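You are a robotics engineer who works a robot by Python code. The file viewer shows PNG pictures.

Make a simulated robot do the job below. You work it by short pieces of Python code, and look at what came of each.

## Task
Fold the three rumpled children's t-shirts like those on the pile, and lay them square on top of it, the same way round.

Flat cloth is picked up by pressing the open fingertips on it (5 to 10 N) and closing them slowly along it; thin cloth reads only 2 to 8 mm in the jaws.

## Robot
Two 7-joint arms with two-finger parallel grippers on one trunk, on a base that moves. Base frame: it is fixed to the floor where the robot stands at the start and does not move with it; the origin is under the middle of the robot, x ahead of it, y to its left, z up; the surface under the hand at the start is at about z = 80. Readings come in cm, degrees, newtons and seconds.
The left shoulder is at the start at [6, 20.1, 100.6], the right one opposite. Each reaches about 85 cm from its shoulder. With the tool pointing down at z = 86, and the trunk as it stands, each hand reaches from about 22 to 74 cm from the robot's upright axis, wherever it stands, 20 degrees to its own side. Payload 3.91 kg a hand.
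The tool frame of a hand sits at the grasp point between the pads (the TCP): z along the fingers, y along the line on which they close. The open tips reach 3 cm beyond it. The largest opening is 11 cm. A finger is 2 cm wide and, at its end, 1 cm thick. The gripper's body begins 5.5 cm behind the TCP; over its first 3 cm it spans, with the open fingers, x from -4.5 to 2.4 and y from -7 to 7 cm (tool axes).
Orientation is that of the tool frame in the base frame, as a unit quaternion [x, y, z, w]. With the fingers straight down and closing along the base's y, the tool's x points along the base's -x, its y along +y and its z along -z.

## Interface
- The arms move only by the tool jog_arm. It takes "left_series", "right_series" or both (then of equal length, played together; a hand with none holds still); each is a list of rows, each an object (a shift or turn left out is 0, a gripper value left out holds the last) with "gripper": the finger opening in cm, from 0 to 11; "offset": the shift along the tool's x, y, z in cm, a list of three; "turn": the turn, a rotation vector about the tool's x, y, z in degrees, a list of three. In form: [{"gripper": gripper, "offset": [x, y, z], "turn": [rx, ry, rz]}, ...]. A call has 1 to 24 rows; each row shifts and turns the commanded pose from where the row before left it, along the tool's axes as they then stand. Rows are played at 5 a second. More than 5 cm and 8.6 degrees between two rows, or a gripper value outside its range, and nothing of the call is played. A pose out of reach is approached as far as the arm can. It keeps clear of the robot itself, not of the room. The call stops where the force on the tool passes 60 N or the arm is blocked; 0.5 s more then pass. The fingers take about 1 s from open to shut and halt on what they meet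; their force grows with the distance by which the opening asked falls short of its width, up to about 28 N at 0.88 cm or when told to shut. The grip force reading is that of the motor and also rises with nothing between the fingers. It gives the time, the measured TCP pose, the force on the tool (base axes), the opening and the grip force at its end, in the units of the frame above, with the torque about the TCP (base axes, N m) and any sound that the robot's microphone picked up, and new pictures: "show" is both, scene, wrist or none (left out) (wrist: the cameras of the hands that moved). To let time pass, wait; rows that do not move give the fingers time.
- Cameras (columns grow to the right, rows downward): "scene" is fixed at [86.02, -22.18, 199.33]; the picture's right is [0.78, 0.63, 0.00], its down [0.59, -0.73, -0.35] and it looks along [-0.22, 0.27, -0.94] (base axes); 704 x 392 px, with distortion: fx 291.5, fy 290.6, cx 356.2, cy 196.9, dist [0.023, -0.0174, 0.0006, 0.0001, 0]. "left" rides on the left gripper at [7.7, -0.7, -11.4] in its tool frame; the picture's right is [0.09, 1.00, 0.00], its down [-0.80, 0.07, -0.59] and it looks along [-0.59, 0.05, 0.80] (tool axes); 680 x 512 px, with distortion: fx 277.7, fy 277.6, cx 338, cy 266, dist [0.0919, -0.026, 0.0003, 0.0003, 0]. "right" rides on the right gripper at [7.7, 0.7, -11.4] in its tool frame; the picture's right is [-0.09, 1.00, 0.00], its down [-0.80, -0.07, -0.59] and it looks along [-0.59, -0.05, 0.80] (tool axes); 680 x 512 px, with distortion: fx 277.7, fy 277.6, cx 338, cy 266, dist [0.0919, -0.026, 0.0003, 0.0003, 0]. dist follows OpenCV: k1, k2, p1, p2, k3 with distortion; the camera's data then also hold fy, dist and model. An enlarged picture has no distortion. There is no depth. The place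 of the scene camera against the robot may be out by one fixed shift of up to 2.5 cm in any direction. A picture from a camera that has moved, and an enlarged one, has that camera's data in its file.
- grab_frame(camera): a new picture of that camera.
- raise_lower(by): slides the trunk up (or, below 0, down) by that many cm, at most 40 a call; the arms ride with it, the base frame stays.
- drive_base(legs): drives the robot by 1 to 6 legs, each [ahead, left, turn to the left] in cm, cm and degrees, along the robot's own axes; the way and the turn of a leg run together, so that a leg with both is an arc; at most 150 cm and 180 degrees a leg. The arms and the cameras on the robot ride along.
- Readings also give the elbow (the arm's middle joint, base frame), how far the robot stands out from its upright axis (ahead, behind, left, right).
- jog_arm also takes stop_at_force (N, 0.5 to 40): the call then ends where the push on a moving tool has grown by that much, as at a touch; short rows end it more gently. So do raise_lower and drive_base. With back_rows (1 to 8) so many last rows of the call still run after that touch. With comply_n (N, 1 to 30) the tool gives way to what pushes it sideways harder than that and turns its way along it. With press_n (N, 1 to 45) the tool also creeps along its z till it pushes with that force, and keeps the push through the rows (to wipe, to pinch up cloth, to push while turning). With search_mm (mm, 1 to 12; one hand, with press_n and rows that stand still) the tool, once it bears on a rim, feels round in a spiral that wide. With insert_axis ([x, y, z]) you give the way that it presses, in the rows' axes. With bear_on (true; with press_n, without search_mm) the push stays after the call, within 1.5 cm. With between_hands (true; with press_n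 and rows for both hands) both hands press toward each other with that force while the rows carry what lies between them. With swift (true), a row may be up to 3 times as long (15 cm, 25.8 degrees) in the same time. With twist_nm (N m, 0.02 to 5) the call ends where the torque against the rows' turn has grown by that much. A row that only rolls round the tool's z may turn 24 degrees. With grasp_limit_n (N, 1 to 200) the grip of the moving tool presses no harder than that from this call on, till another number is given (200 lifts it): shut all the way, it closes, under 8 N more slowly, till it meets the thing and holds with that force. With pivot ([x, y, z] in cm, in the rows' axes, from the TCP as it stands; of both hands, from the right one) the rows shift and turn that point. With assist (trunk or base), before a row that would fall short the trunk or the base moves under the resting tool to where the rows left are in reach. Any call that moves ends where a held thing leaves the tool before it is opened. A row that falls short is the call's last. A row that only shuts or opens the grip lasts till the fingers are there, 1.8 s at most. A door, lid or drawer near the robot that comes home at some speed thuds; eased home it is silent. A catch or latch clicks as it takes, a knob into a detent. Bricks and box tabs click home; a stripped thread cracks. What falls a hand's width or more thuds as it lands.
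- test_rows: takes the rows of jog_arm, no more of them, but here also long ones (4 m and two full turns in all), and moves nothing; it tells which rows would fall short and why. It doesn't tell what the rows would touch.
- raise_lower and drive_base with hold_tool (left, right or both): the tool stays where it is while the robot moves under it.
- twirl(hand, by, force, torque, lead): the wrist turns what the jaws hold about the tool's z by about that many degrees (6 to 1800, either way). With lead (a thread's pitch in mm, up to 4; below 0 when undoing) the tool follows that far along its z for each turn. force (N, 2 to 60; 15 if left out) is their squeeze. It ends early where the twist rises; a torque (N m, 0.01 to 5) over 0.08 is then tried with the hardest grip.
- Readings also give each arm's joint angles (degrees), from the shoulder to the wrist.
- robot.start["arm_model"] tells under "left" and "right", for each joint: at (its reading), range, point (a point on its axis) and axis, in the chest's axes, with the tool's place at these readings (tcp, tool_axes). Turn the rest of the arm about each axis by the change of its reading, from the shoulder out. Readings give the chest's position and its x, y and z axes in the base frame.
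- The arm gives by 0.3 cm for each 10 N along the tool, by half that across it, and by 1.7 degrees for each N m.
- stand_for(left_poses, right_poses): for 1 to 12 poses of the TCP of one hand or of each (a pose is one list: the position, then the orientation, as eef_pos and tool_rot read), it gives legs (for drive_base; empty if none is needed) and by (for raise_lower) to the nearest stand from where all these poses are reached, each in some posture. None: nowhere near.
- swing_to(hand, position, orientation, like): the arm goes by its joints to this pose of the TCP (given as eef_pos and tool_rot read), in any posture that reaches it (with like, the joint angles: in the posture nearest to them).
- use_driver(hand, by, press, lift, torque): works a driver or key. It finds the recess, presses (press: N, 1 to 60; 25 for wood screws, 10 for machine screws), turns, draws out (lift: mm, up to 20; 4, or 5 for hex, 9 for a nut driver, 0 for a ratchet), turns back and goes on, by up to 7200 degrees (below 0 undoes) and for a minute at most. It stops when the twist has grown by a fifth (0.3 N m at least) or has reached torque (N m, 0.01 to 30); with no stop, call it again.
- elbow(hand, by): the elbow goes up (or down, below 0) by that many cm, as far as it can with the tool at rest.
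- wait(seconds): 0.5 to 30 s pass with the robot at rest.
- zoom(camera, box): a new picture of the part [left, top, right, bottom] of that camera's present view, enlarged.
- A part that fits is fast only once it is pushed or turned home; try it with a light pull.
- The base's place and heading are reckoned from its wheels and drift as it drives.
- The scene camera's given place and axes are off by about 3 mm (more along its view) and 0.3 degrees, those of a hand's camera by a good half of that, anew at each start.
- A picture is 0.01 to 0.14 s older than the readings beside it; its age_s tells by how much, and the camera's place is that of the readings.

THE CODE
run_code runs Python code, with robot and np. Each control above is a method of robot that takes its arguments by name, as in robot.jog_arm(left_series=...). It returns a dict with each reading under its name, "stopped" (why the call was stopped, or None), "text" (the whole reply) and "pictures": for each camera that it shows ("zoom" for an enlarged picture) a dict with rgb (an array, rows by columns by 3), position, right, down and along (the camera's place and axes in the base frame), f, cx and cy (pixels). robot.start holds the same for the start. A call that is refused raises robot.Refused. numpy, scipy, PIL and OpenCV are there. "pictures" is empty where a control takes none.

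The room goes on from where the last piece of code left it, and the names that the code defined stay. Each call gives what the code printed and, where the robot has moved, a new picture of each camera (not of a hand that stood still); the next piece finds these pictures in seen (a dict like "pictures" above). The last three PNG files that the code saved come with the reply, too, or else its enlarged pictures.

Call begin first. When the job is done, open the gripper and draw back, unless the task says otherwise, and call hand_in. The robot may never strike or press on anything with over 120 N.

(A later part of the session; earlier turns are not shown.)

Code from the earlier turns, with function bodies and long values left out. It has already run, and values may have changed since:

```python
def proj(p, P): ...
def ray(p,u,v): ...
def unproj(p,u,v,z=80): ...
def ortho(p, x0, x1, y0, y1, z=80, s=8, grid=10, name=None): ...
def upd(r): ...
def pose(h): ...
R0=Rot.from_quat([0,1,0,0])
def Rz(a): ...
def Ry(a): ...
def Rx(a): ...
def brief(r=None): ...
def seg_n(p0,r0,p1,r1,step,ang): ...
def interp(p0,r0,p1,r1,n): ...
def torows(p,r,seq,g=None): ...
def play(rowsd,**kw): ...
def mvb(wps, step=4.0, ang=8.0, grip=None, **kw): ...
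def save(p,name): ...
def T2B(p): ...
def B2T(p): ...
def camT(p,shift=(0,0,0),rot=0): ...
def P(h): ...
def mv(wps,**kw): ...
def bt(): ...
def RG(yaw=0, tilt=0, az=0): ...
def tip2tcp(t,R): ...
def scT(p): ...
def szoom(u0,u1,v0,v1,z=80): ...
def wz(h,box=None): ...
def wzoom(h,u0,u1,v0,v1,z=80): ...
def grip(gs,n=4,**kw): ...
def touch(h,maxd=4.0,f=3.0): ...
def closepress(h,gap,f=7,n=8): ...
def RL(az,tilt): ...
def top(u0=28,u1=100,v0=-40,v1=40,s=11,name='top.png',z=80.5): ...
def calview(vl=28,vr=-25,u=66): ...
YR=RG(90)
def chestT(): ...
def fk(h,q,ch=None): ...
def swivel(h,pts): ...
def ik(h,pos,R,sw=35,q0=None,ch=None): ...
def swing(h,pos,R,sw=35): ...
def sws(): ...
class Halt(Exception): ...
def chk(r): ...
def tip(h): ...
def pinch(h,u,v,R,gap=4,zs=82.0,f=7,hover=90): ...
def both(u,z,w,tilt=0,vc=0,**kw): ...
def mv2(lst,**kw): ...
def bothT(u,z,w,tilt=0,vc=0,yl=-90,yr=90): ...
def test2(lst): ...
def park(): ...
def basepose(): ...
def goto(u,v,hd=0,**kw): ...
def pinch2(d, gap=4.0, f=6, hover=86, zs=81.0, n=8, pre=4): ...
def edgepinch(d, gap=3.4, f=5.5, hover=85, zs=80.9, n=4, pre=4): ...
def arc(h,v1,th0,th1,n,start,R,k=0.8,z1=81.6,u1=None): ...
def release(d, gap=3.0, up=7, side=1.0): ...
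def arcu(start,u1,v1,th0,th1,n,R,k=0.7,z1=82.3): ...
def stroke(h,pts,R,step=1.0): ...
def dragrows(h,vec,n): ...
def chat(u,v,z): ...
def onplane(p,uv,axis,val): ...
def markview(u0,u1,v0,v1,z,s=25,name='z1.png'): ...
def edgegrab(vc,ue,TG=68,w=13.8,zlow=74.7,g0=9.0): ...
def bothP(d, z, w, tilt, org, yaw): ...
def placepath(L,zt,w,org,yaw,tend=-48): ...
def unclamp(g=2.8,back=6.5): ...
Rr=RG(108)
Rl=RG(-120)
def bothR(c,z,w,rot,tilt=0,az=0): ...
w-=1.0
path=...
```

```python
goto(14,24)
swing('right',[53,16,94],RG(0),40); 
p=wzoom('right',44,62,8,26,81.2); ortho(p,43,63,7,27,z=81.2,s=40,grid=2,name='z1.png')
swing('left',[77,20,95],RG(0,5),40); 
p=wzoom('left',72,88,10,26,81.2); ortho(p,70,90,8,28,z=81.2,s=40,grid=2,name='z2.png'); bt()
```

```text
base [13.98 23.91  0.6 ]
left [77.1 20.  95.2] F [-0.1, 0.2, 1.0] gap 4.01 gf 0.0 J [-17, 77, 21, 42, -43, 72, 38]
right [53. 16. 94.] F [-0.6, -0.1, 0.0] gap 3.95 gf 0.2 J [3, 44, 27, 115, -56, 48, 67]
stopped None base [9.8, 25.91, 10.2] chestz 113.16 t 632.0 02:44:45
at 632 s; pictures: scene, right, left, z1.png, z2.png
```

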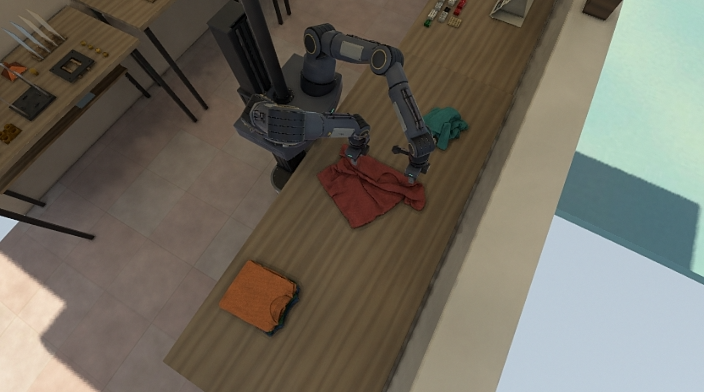

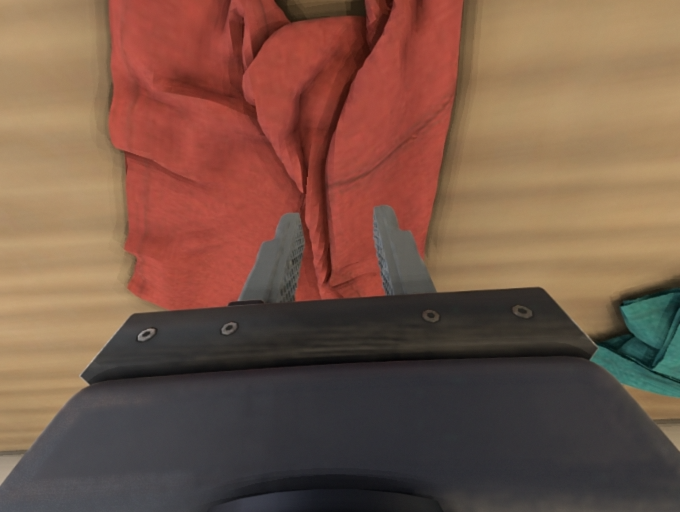

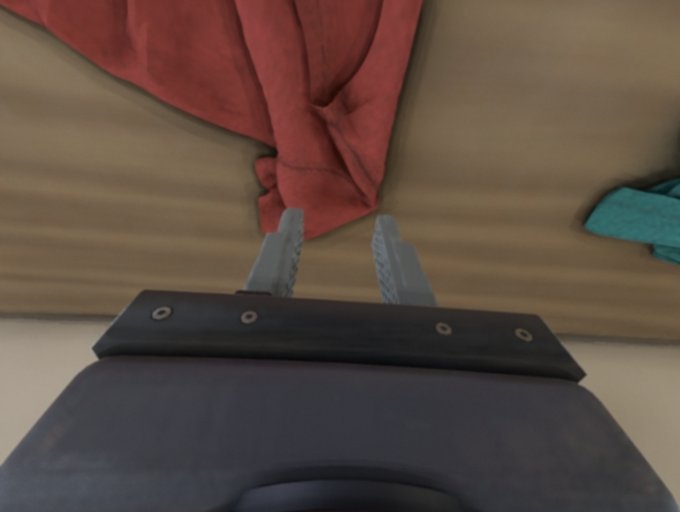

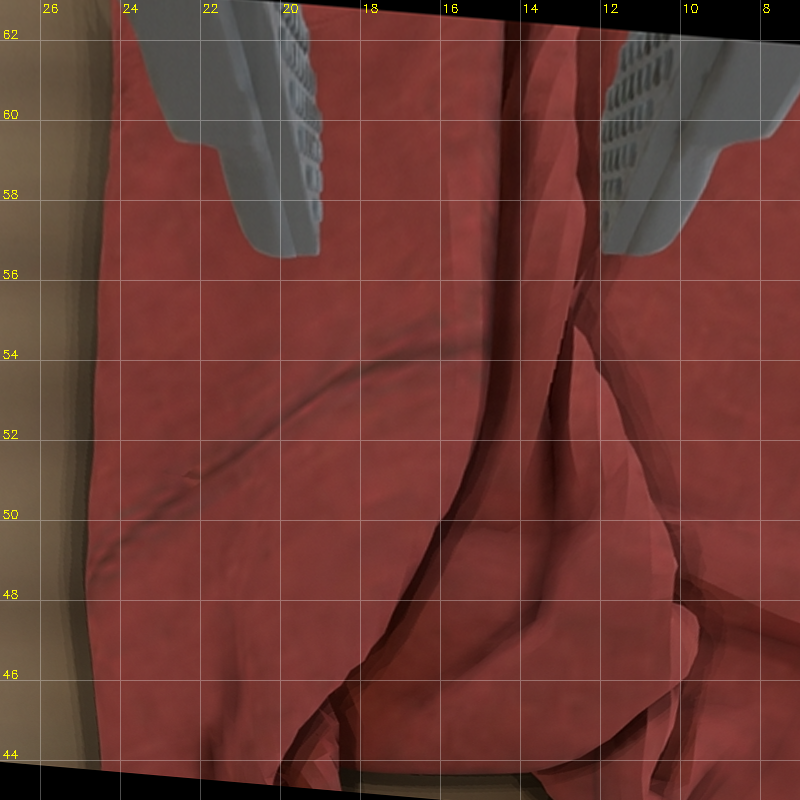

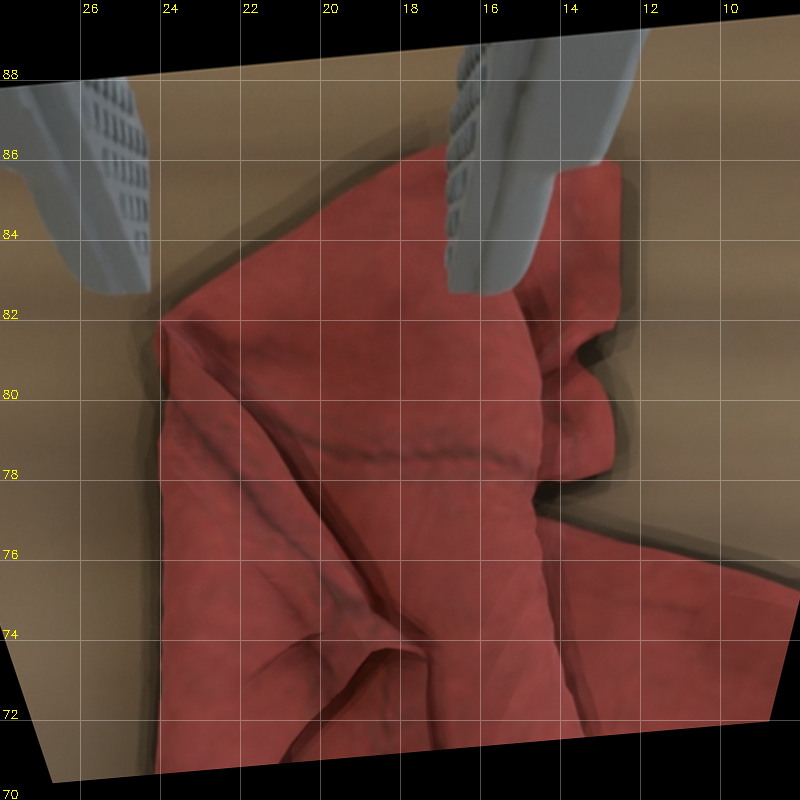

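```python
SH=np.array([0.1,1.9,0])
chk(mv({'left':[([62,45,104],RG(-20))]}))
chk(mv({'right':[(tip2tcp([55,16.6,84],R0),R0)]},grip=3.6,step=2.5))
r=touch('right',4,f=1.0); print(tip('right'))
play({'right':[{'gripper':float(g)} for g in (2.4,1.2,0,0)]}); bt()
chk(mv({'right':[(tip2tcp([55,19,87],R0),R0),(tip2tcp([54,25,89],R0),R0)]},step=1.5)); bt()
save(szoom(40,88,5,35,83),'z1.png')
```

```text
[54.91175086 16.44071414 80.86002399]
left [ 62.   45.  103.5] F [0.0, 0.7, 0.0] gap 4.01 gf 0.1 J [16, 34, 29, 96, -40, 64, 10]
right [54.9 16.5 83.9] F [-0.9, -0.9, 0.3] gap 0.48 gf 27.8 J [1, 60, 18, 109, -68, 38, 73]
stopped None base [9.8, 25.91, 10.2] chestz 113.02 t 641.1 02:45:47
left [ 62.   45.  103.5] F [0.1, -0.1, 1.2] gap 4.01 gf 0.1 J [16, 34, 29, 96, -40, 64, 10]
right [54.3 25.2 92. ] F [0.5, -0.5, -0.1] gap 0.48 gf 28.5 J [-9, 55, 27, 104, -55, 50, 74]
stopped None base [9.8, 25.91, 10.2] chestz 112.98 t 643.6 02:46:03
at 644 s; pictures: scene, right, left, z1.png
```

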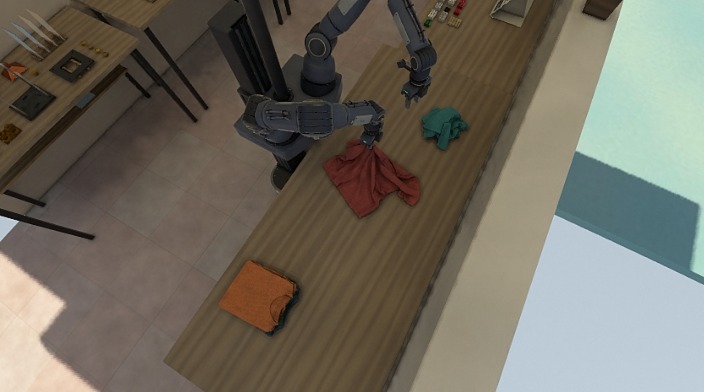

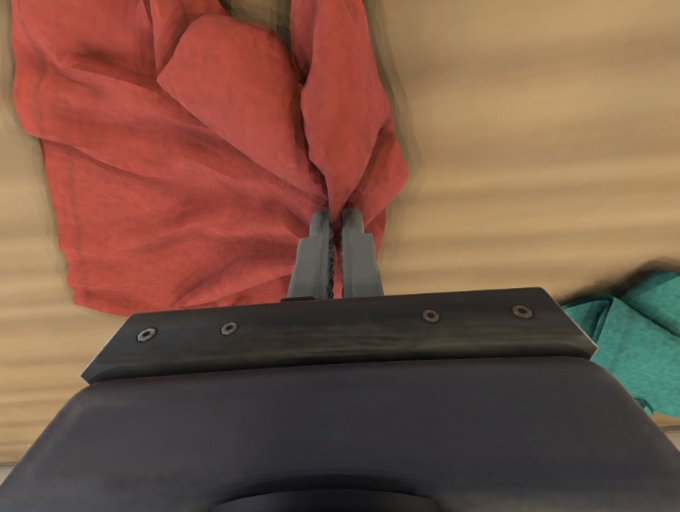

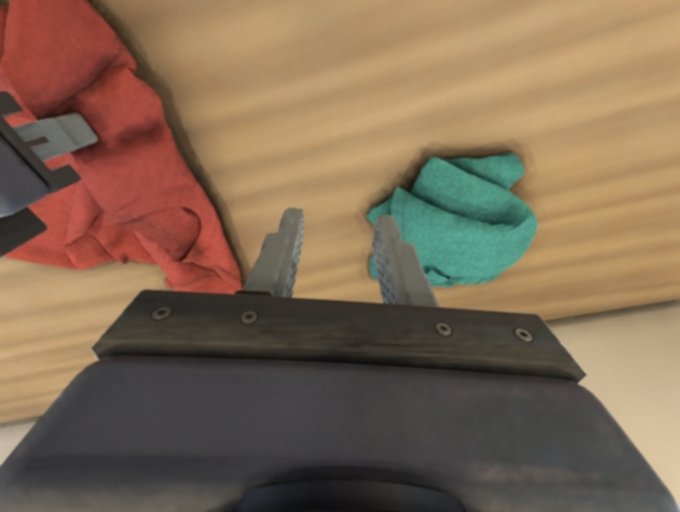

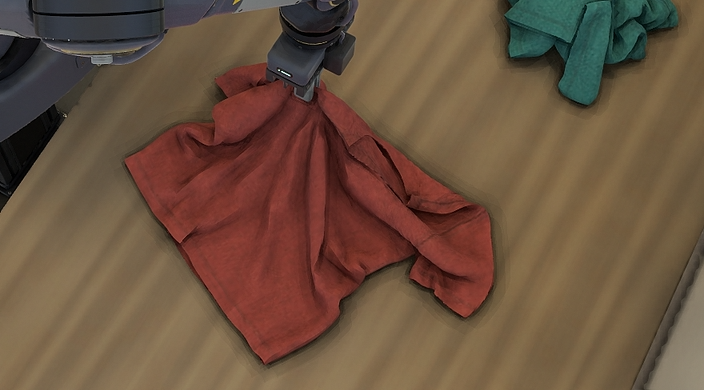

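```python
chk(mv({'right':[(tip2tcp([54,29,84],R0),R0)]},step=1.5))
grip({'right':4},2)
chk(mv({'right':[(tip2tcp([54,31,93],R0),R0),([50,24,98],R0)]},step=3))
p=wzoom('right',40,66,12,36,81.5); ortho(p,38,68,8,38,z=81.5,s=28,grid=2,name='z1.png')
chk(mv({'right':[([44,-8,104],RG(45))]}))
top(30,95,-20,45,s=14);
```

```text
at 651 s; pictures: scene, right, z1.png, top.png
```

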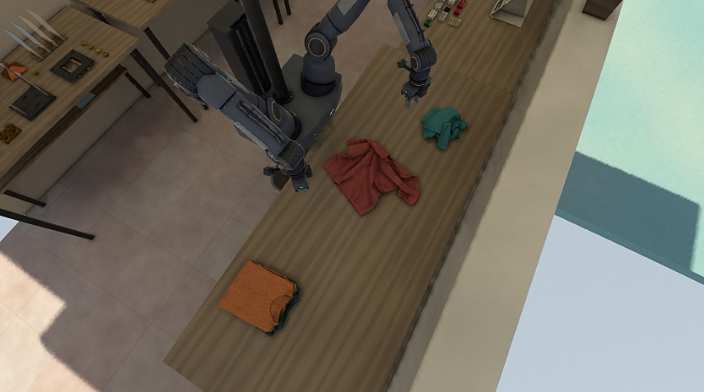

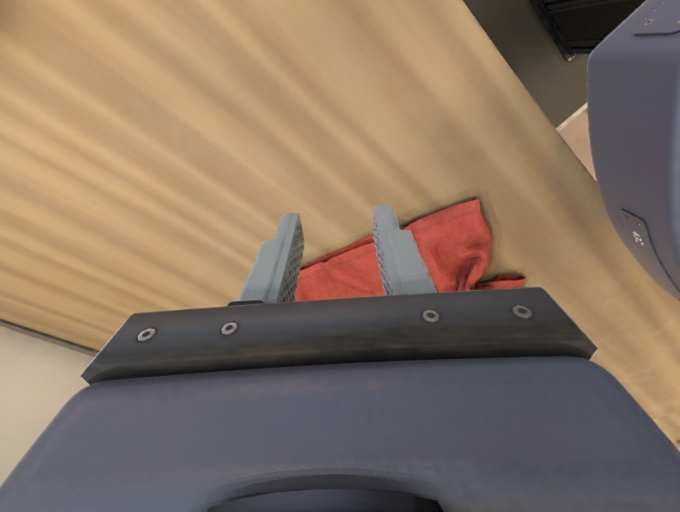

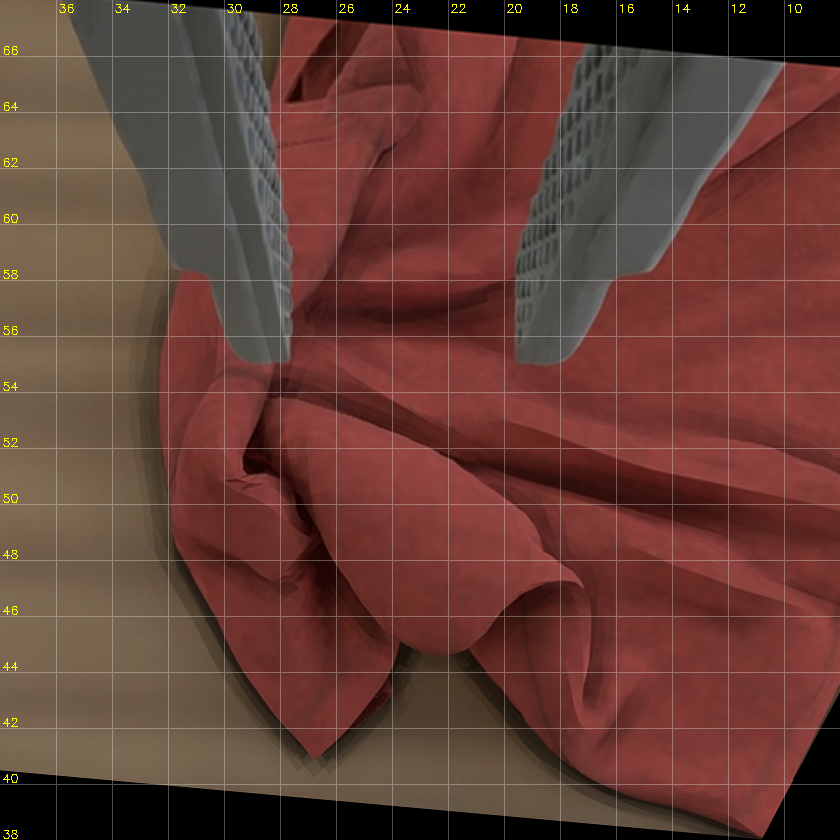

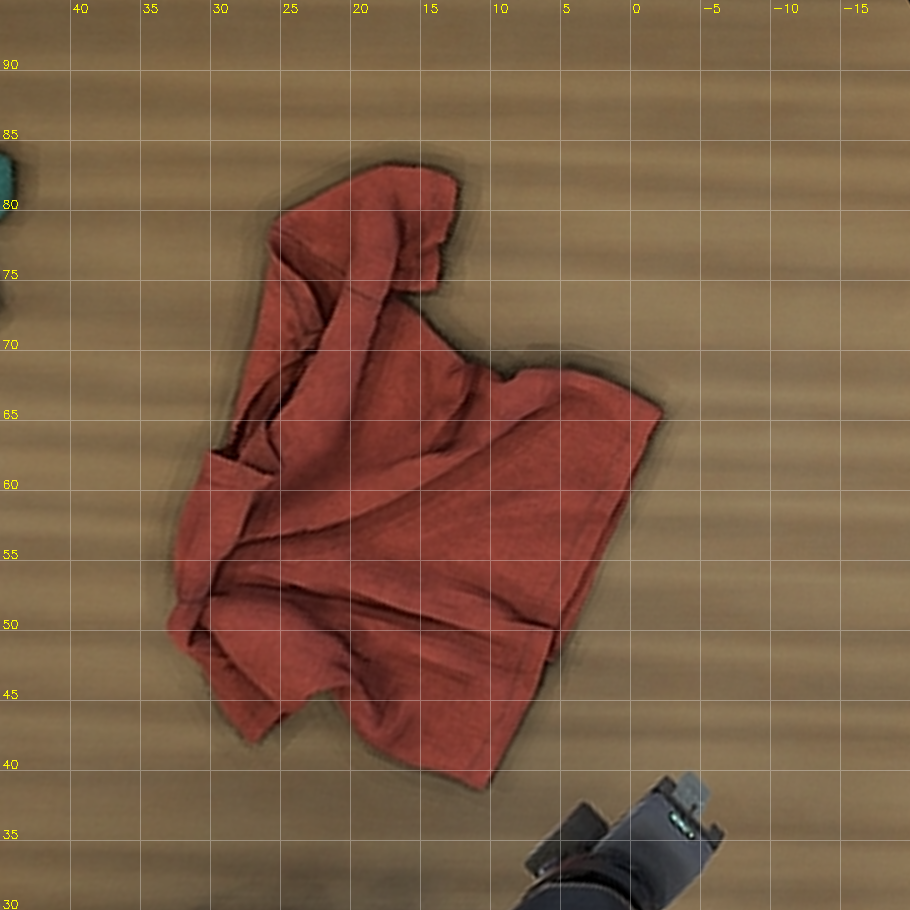

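```python
swing('left',[54,43,92],RL(-90,20),35)
p2=wz('left',[130,40,550,310]); save(p2['rgb'][::-1,::-1],'z1.png')
p3=szoom(42,66,22,38,83); save(p3,'z2.png')
```

```text
at 654 s; pictures: scene, left, z1.png, z2.png
```

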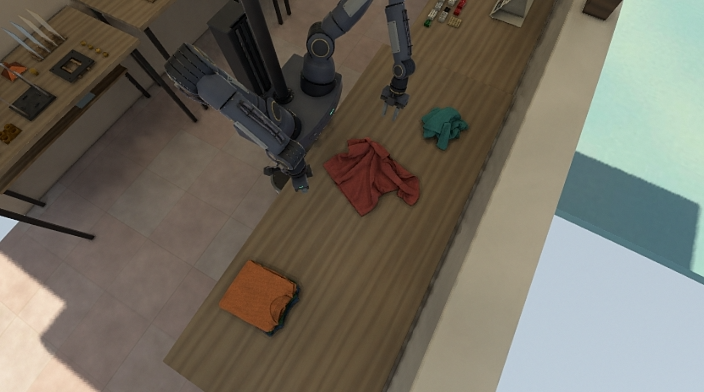

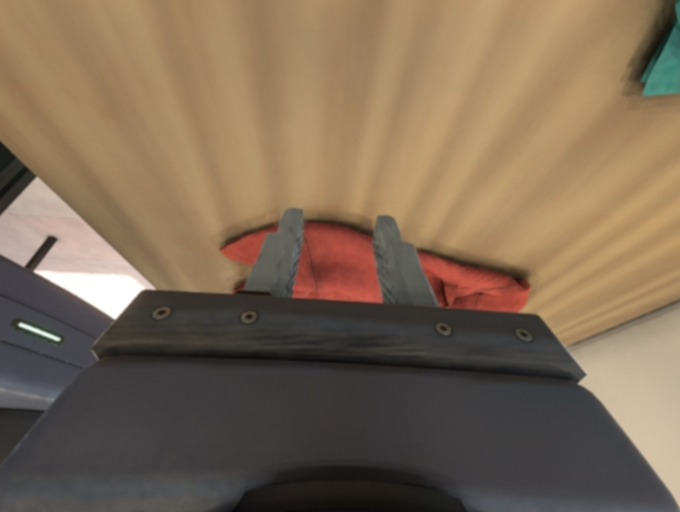

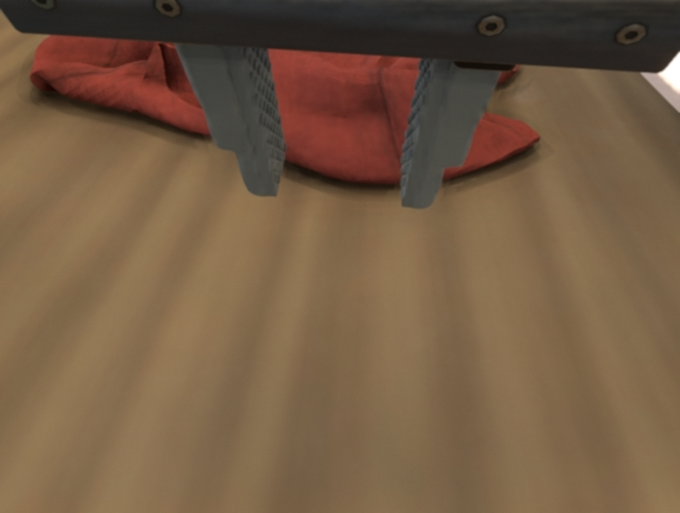

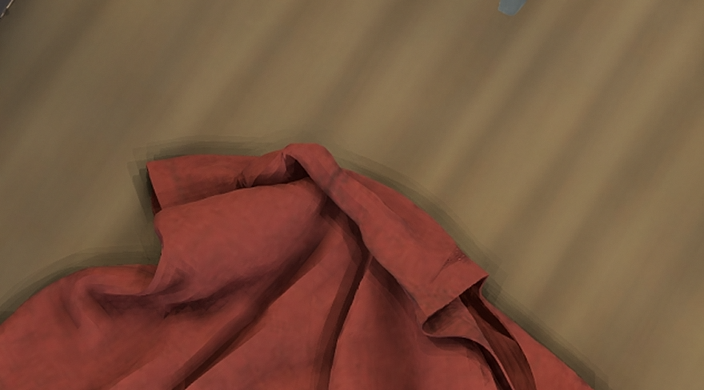

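```python
chk(mv({'left':[([54,39,97],RL(-90,15))]},grip=11))
p2=wz('left',[170,80,510,310]); save(p2['rgb'][::-1,::-1],'z1.png')
a=ortho(p2,42,66,22,40,z=85,s=32,grid=2); b=ortho(p3,42,66,22,40,z=85,s=32,grid=2); save(np.hstack([a,b]),'z2.png')
```

```text
at 655 s; pictures: scene, left, z1.png, z2.png
```

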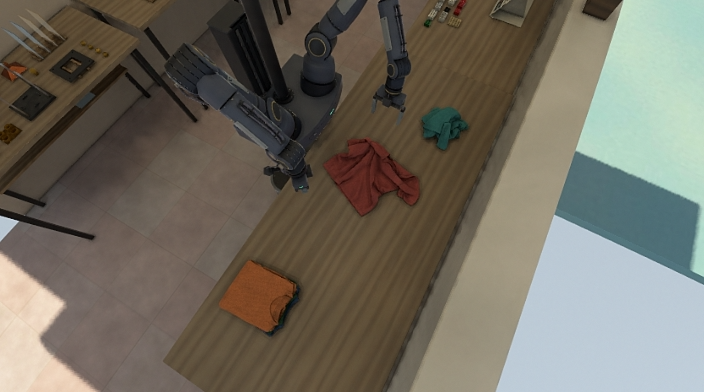

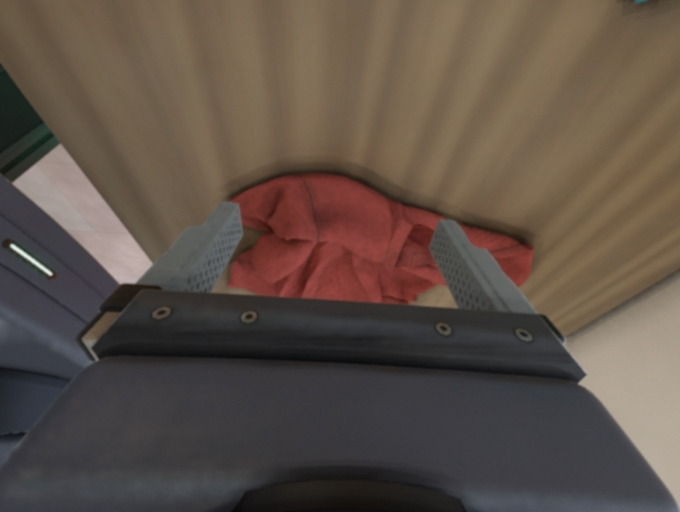

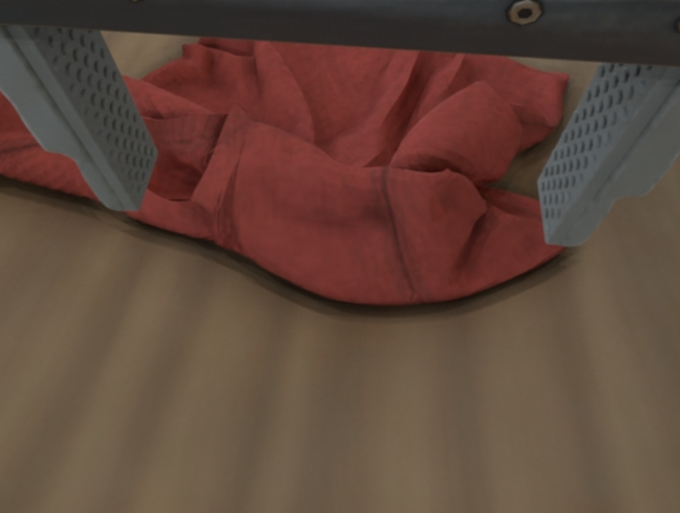

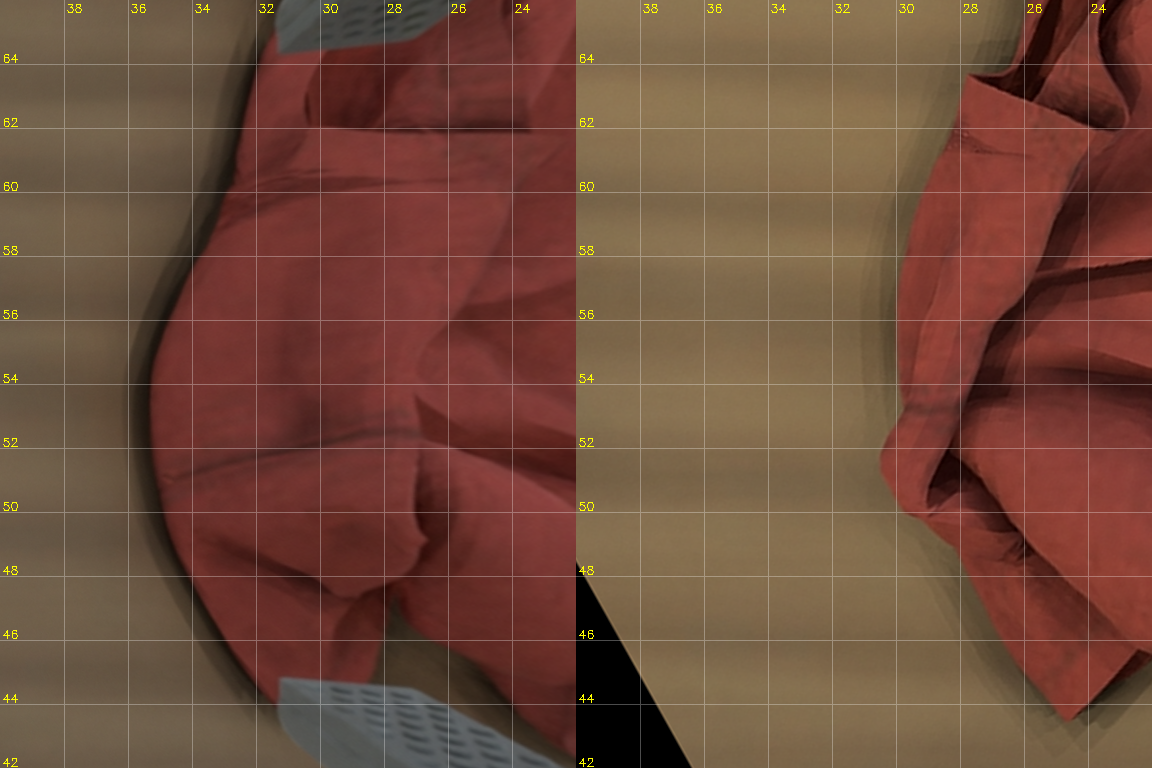

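```python
chk(mv({'left':[([62,47,104],RG(-60))]},grip=4))
Rw=RG(0,28,90)
swing('right',tip2tcp([52.8,25.5,91],Rw),Rw,40)
chk(mv({'right':[(tip2tcp([52.8,27.3,87.3],Rw),Rw)]},grip=3.4,step=2))
save(wz('right',[190,100,490,310])['rgb'][::-1,::-1],'z1.png')
chk(mv({'right':[(tip2tcp([52.8,29.2,83.6],Rw),Rw)]},step=1))
save(wz('right',[190,100,490,310])['rgb'][::-1,::-1],'z2.png')
play({'right':[{'gripper':float(g)} for g in (1.5,0,0)]}); bt()
chk(mv({'right':[(tip2tcp([51,31,90],R0),R0)]},step=1.5,ang=5)); bt()
save(szoom(40,88,5,40,84),'z3.png')
```

```text
left [ 61.9  47.3 104.1] F [-0.3, 0.7, 0.3] gap 3.97 gf 0.1 J [8, 30, 13, 95, -31, 61, -40]
right [52.6 27.8 86.1] F [-0.7, -0.2, -0.3] gap 0.43 gf 27.8 J [-5, 60, 14, 112, -36, 9, 49]
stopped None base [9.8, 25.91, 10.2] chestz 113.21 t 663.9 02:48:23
left [ 62.   47.3 104. ] F [-0.1, -0.8, 0.3] gap 3.97 gf 0.1 J [8, 30, 13, 95, -31, 61, -40]
right [50.7 31.  93.3] F [0.7, 0.0, -0.1] gap 0.35 gf 27.7 J [-35, 53, 6, 103, -32, 41, 67]
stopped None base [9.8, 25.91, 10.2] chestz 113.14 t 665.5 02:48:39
at 666 s; pictures: scene, right, left, z1.png, z2.png, z3.png
```

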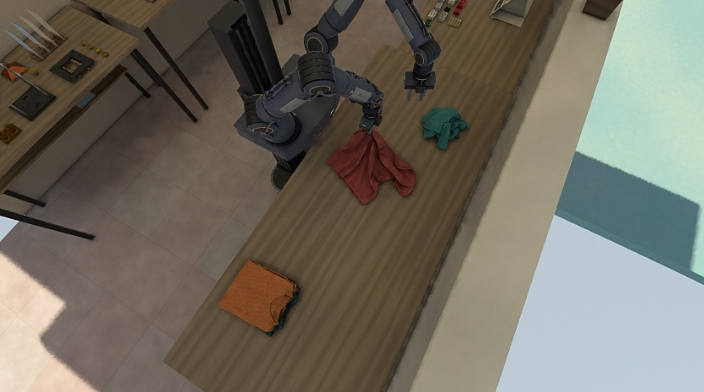

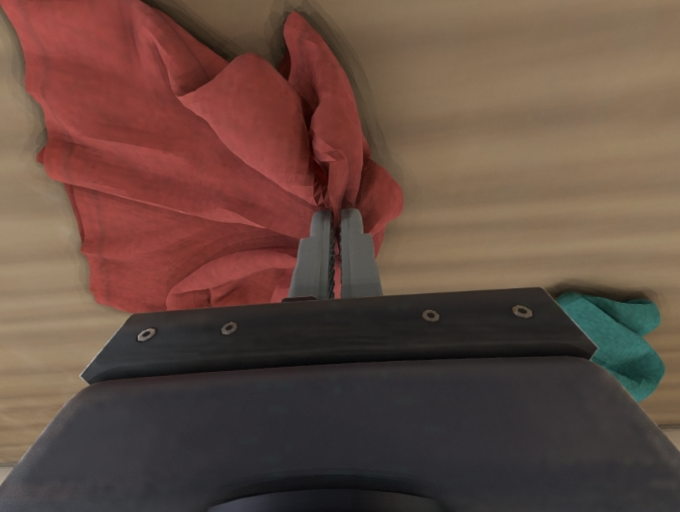

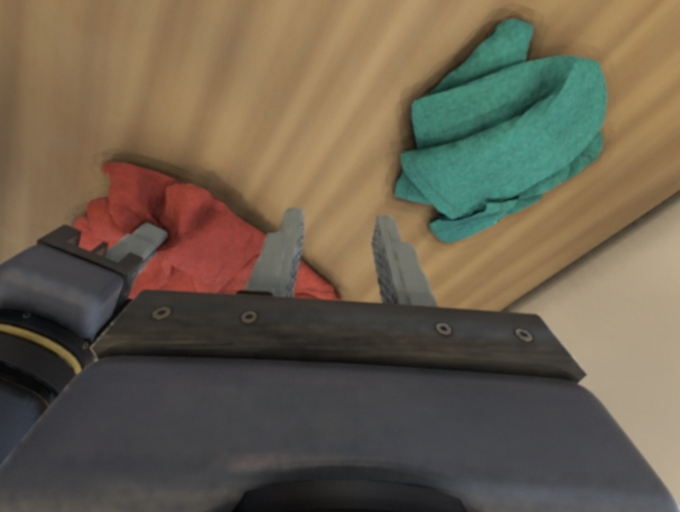

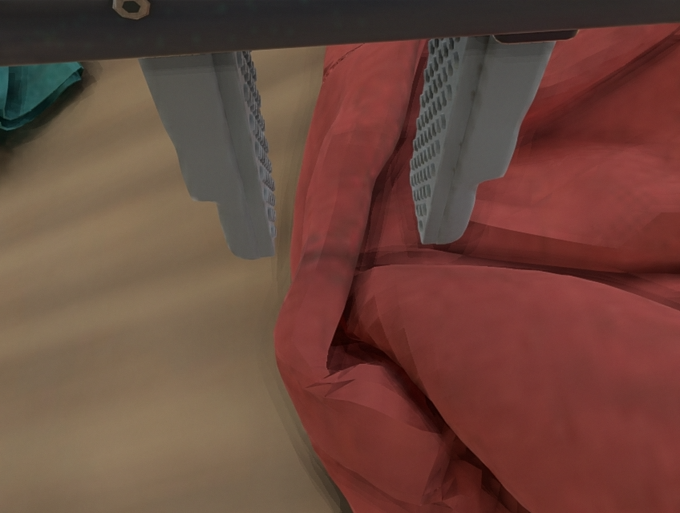

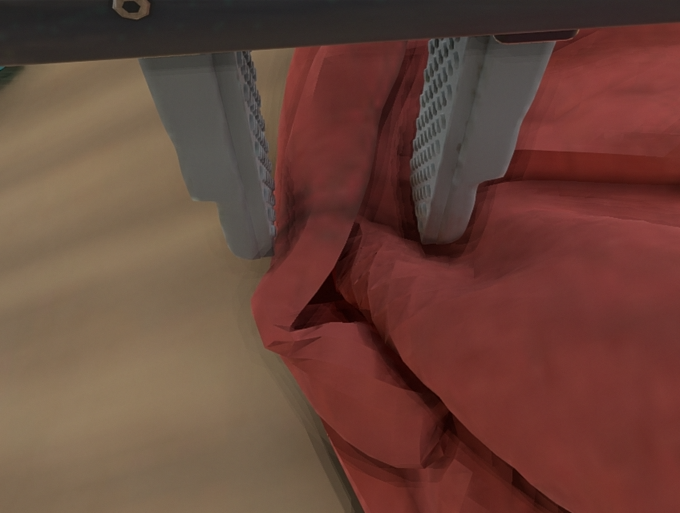

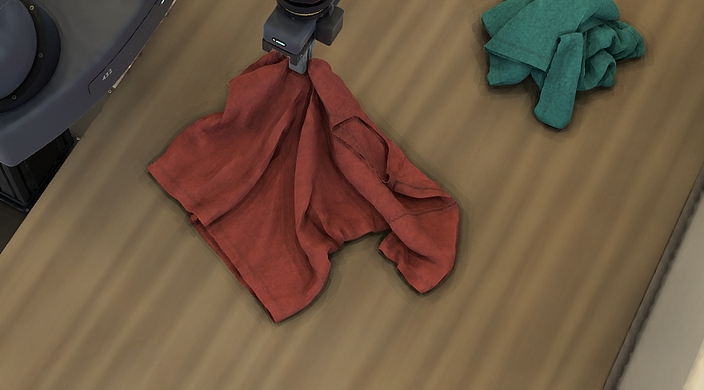

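```python
chk(mv({'right':[(tip2tcp([51,31,85],R0),R0)]},step=2))
grip({'right':4},2)
chk(mv({'right':[(tip2tcp([51,31,96],R0),R0),([44,-8,104],RG(45))]},step=4))
top(30,95,-15,50,s=14);
```

```text
at 672 s; pictures: scene, right, top.png
```

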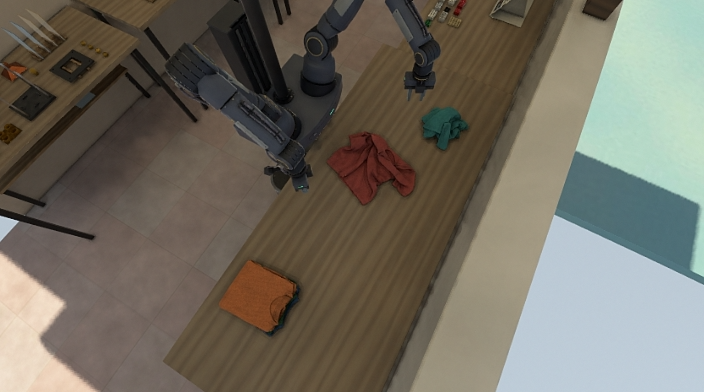

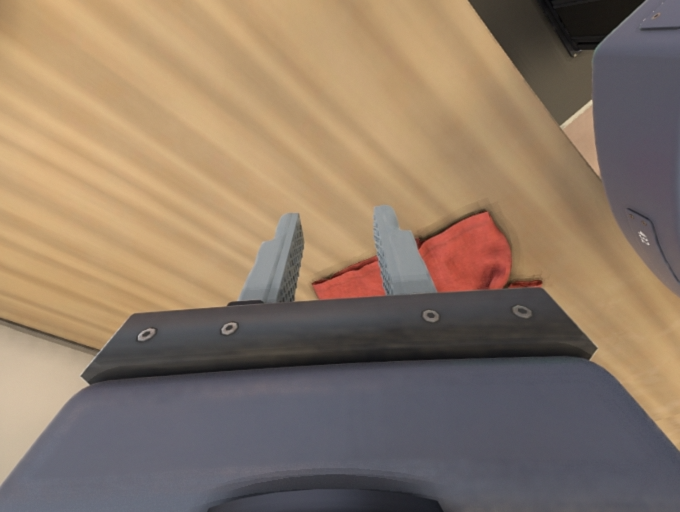

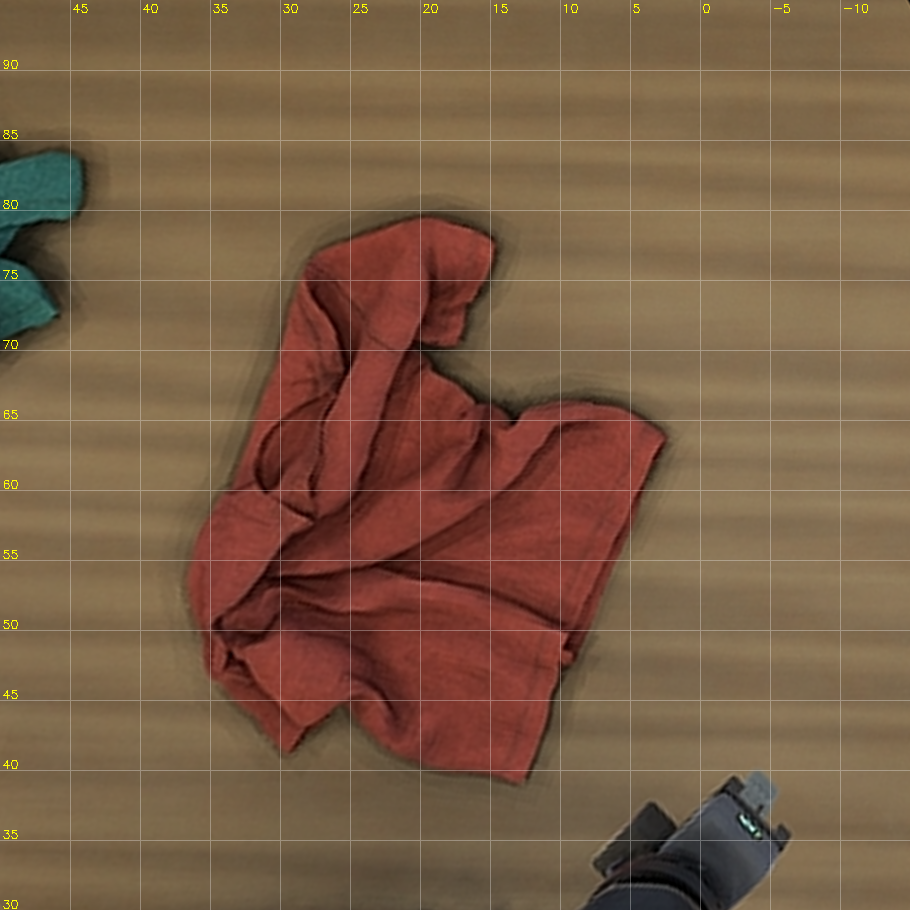

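```python
goto(9,20)
Rl=RG(-22); Rr=RG(-22); o=(-0.37,-0.93)
swing('right',tip2tcp([41.5,13,90],Rr),Rr,45); swing('left',tip2tcp([63,5,90],Rl),Rl,45); bt()
pr=wzoom('right',36,47,7,19,80.6); a=ortho(pr,35,49,6,20,z=80.6,s=35,grid=2)
pl=wzoom('left',58,68,-1,10,80.6); b=ortho(pl,56,70,-3,11,z=80.6,s=35,grid=2); save(np.hstack([b,a]),'z1.png')
```

```text
base [ 9.08 20.27  0.8 ]
left [63.  5. 93.] F [0.4, -0.2, 0.2] gap 3.97 gf 0.0 J [-25, 82, 28, 47, -47, 74, 32]
right [41.5 12.9 93. ] F [-1.6, 0.2, -0.3] gap 4.0 gf 0.1 J [5, 45, 35, 127, -66, 47, 106]
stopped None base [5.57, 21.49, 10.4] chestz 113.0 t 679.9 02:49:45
at 680 s; pictures: scene, right, left, z1.png
```

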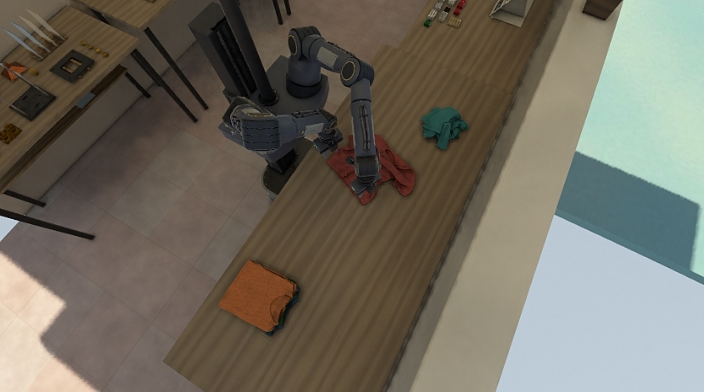

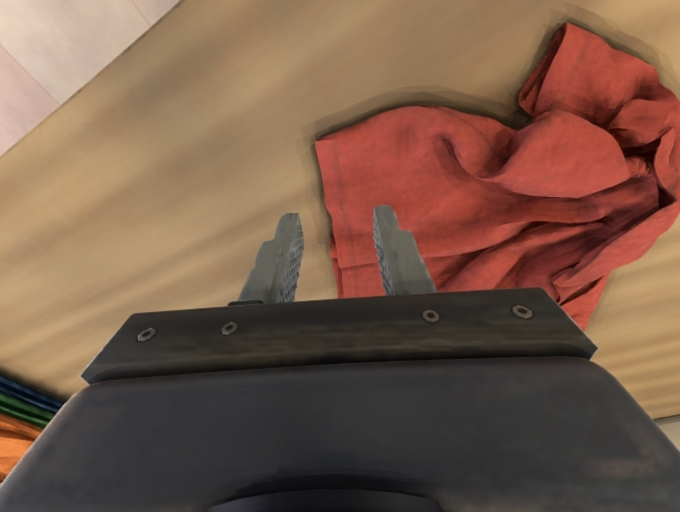

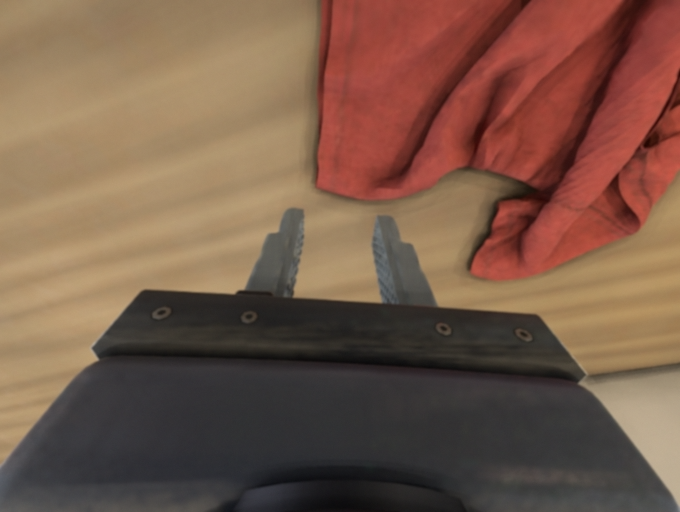

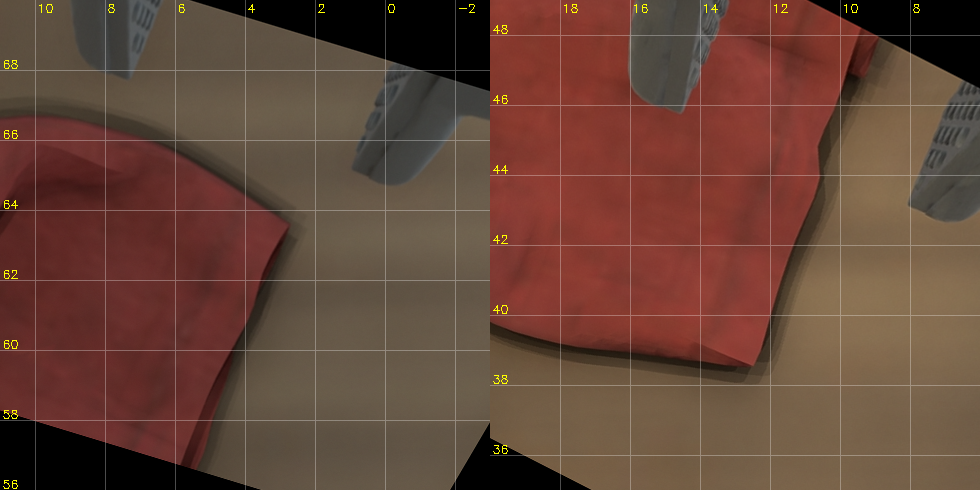

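```python
edgepinch({'left':(63.0,5.9,Rl,o),'right':(41.1,14.4,Rr,o)},gap=3.8)
def bothY(c,z,w,rot,yl,yr,tilt=0,az=0):
    Q=Rz(rot); out={}
    for h,sg,y in (('left',1,yl),('right',-1,yr)):
        tl=tilt[h] if isinstance(tilt,dict) else tilt
        R=RG(y+rot,tl,az); t=np.array([c[0],c[1],0])+Q.apply([0,sg*w/2,z]); out[h]=(tip2tcp(t,R),R)
    return out
path=[bothY((52,13),92,24,-108,90,90),bothY((52,18),108,26,-80,90,90,5),bothY((52,20),124,28,-40,90,90,15),bothY((52,20),136,29,0,90,90,30)]
print(test2(path))
chk(mv2(path,step=3,ang=6)); bt()
r=mv2([bothY((52,20),136,34,0,90,90,30)],step=0.4,stop_at_force=1.5); w=np.linalg.norm(tip('left')-tip('right')); print(w)
save(szoom(42,62,-15,60,112),'z1.png')
```

```text
left tip [63.28  5.53 80.21] gap 0.31 gf 28.4 F [-0.8, -1.9, 5.4]
right tip [41.01 14.46 80.37] gap 0.29 gf 12.1 F [0.3, -1.3, 5.6]
every row is in reach
left [ 50.5  34.4 138.6] F [-0.2, -0.3, 0.3] gap 0.3 gf 28.0 J [-21, 4, 19, 78, -34, 86, 123]
right [ 50.5   5.6 138.3] F [0.6, -0.2, -1.2] gap 0.3 gf 12.4 J [36, 16, 95, 79, -52, 97, -46]
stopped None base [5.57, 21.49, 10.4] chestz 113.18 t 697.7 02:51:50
STOPPED: stopped in row 7 (left hand): the force on the tool changed by as much as was asked; the commanded pose now lies on the row's line, as far along as the tool got
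33.42217492019254
at 700 s; pictures: scene, right, left, z1.png
```

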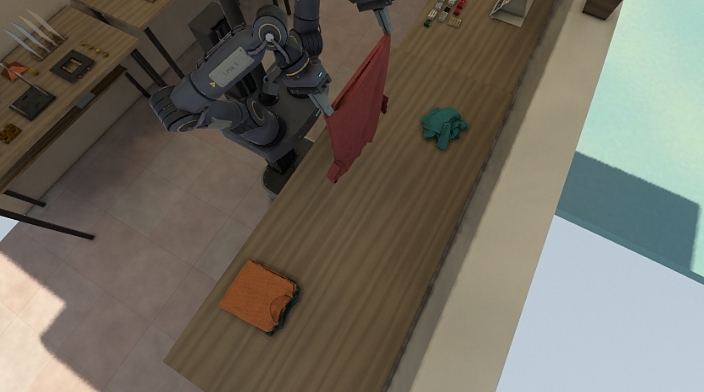

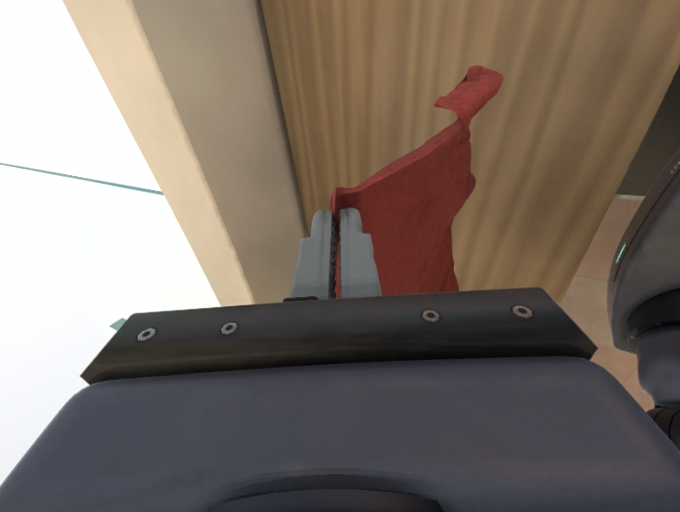

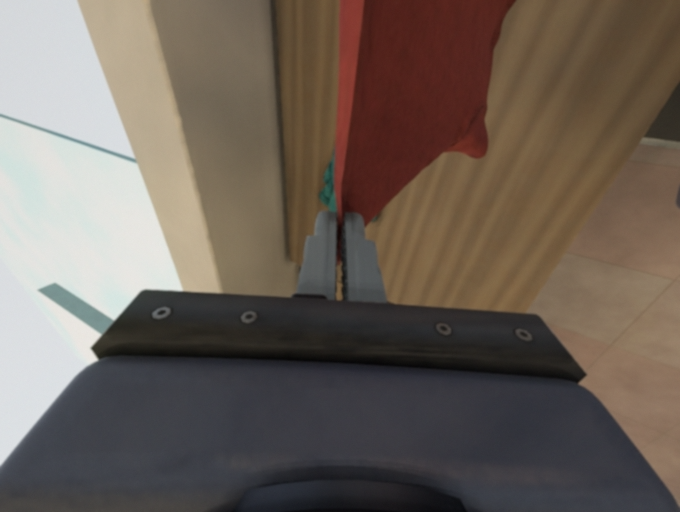

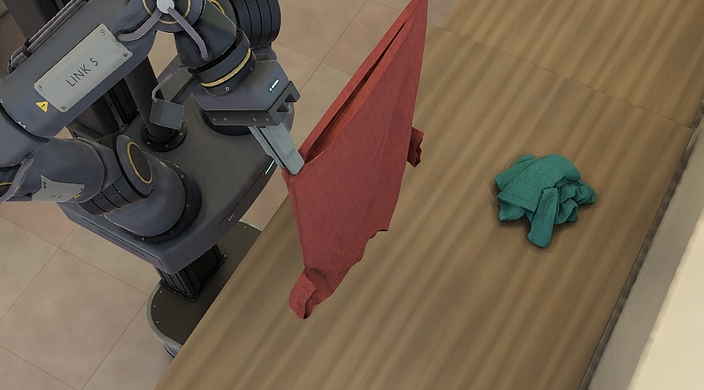

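```python
w=32.8
goto(8,0)
bY=lambda u,z,t: bothY((u,0),z,w,0,90,90,t)
path=[bY(36,130,5),bY(37,124,5),bY(52,109,10),bY(72,92,25),bY(84,84,35),bY(88,82,38)]
print(test2(path))
chk(mv2(path[:1],step=3)); upd(robot.wait(seconds=1))
chk(mv2(path[1:],step=3)); bt(); print(sws())
top(28,98,-35,35,s=12);
```

```text
base [7.18 0.19 0.2 ]
every row is in reach
left [86.1 16.4 84. ] F [0.2, -1.2, 0.7] gap 0.3 gf 27.9 J [0, 83, 1, 40, -44, 23, 118]
right [ 85.7 -16.5  84.1] F [0.0, 1.5, 0.5] gap 0.27 gf 12.4 J [17, 88, 49, 43, -100, 40, -51]
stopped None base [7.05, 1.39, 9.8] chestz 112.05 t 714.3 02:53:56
{'left': 22, 'right': 71}
at 714 s; pictures: scene, right, left, top.png
```

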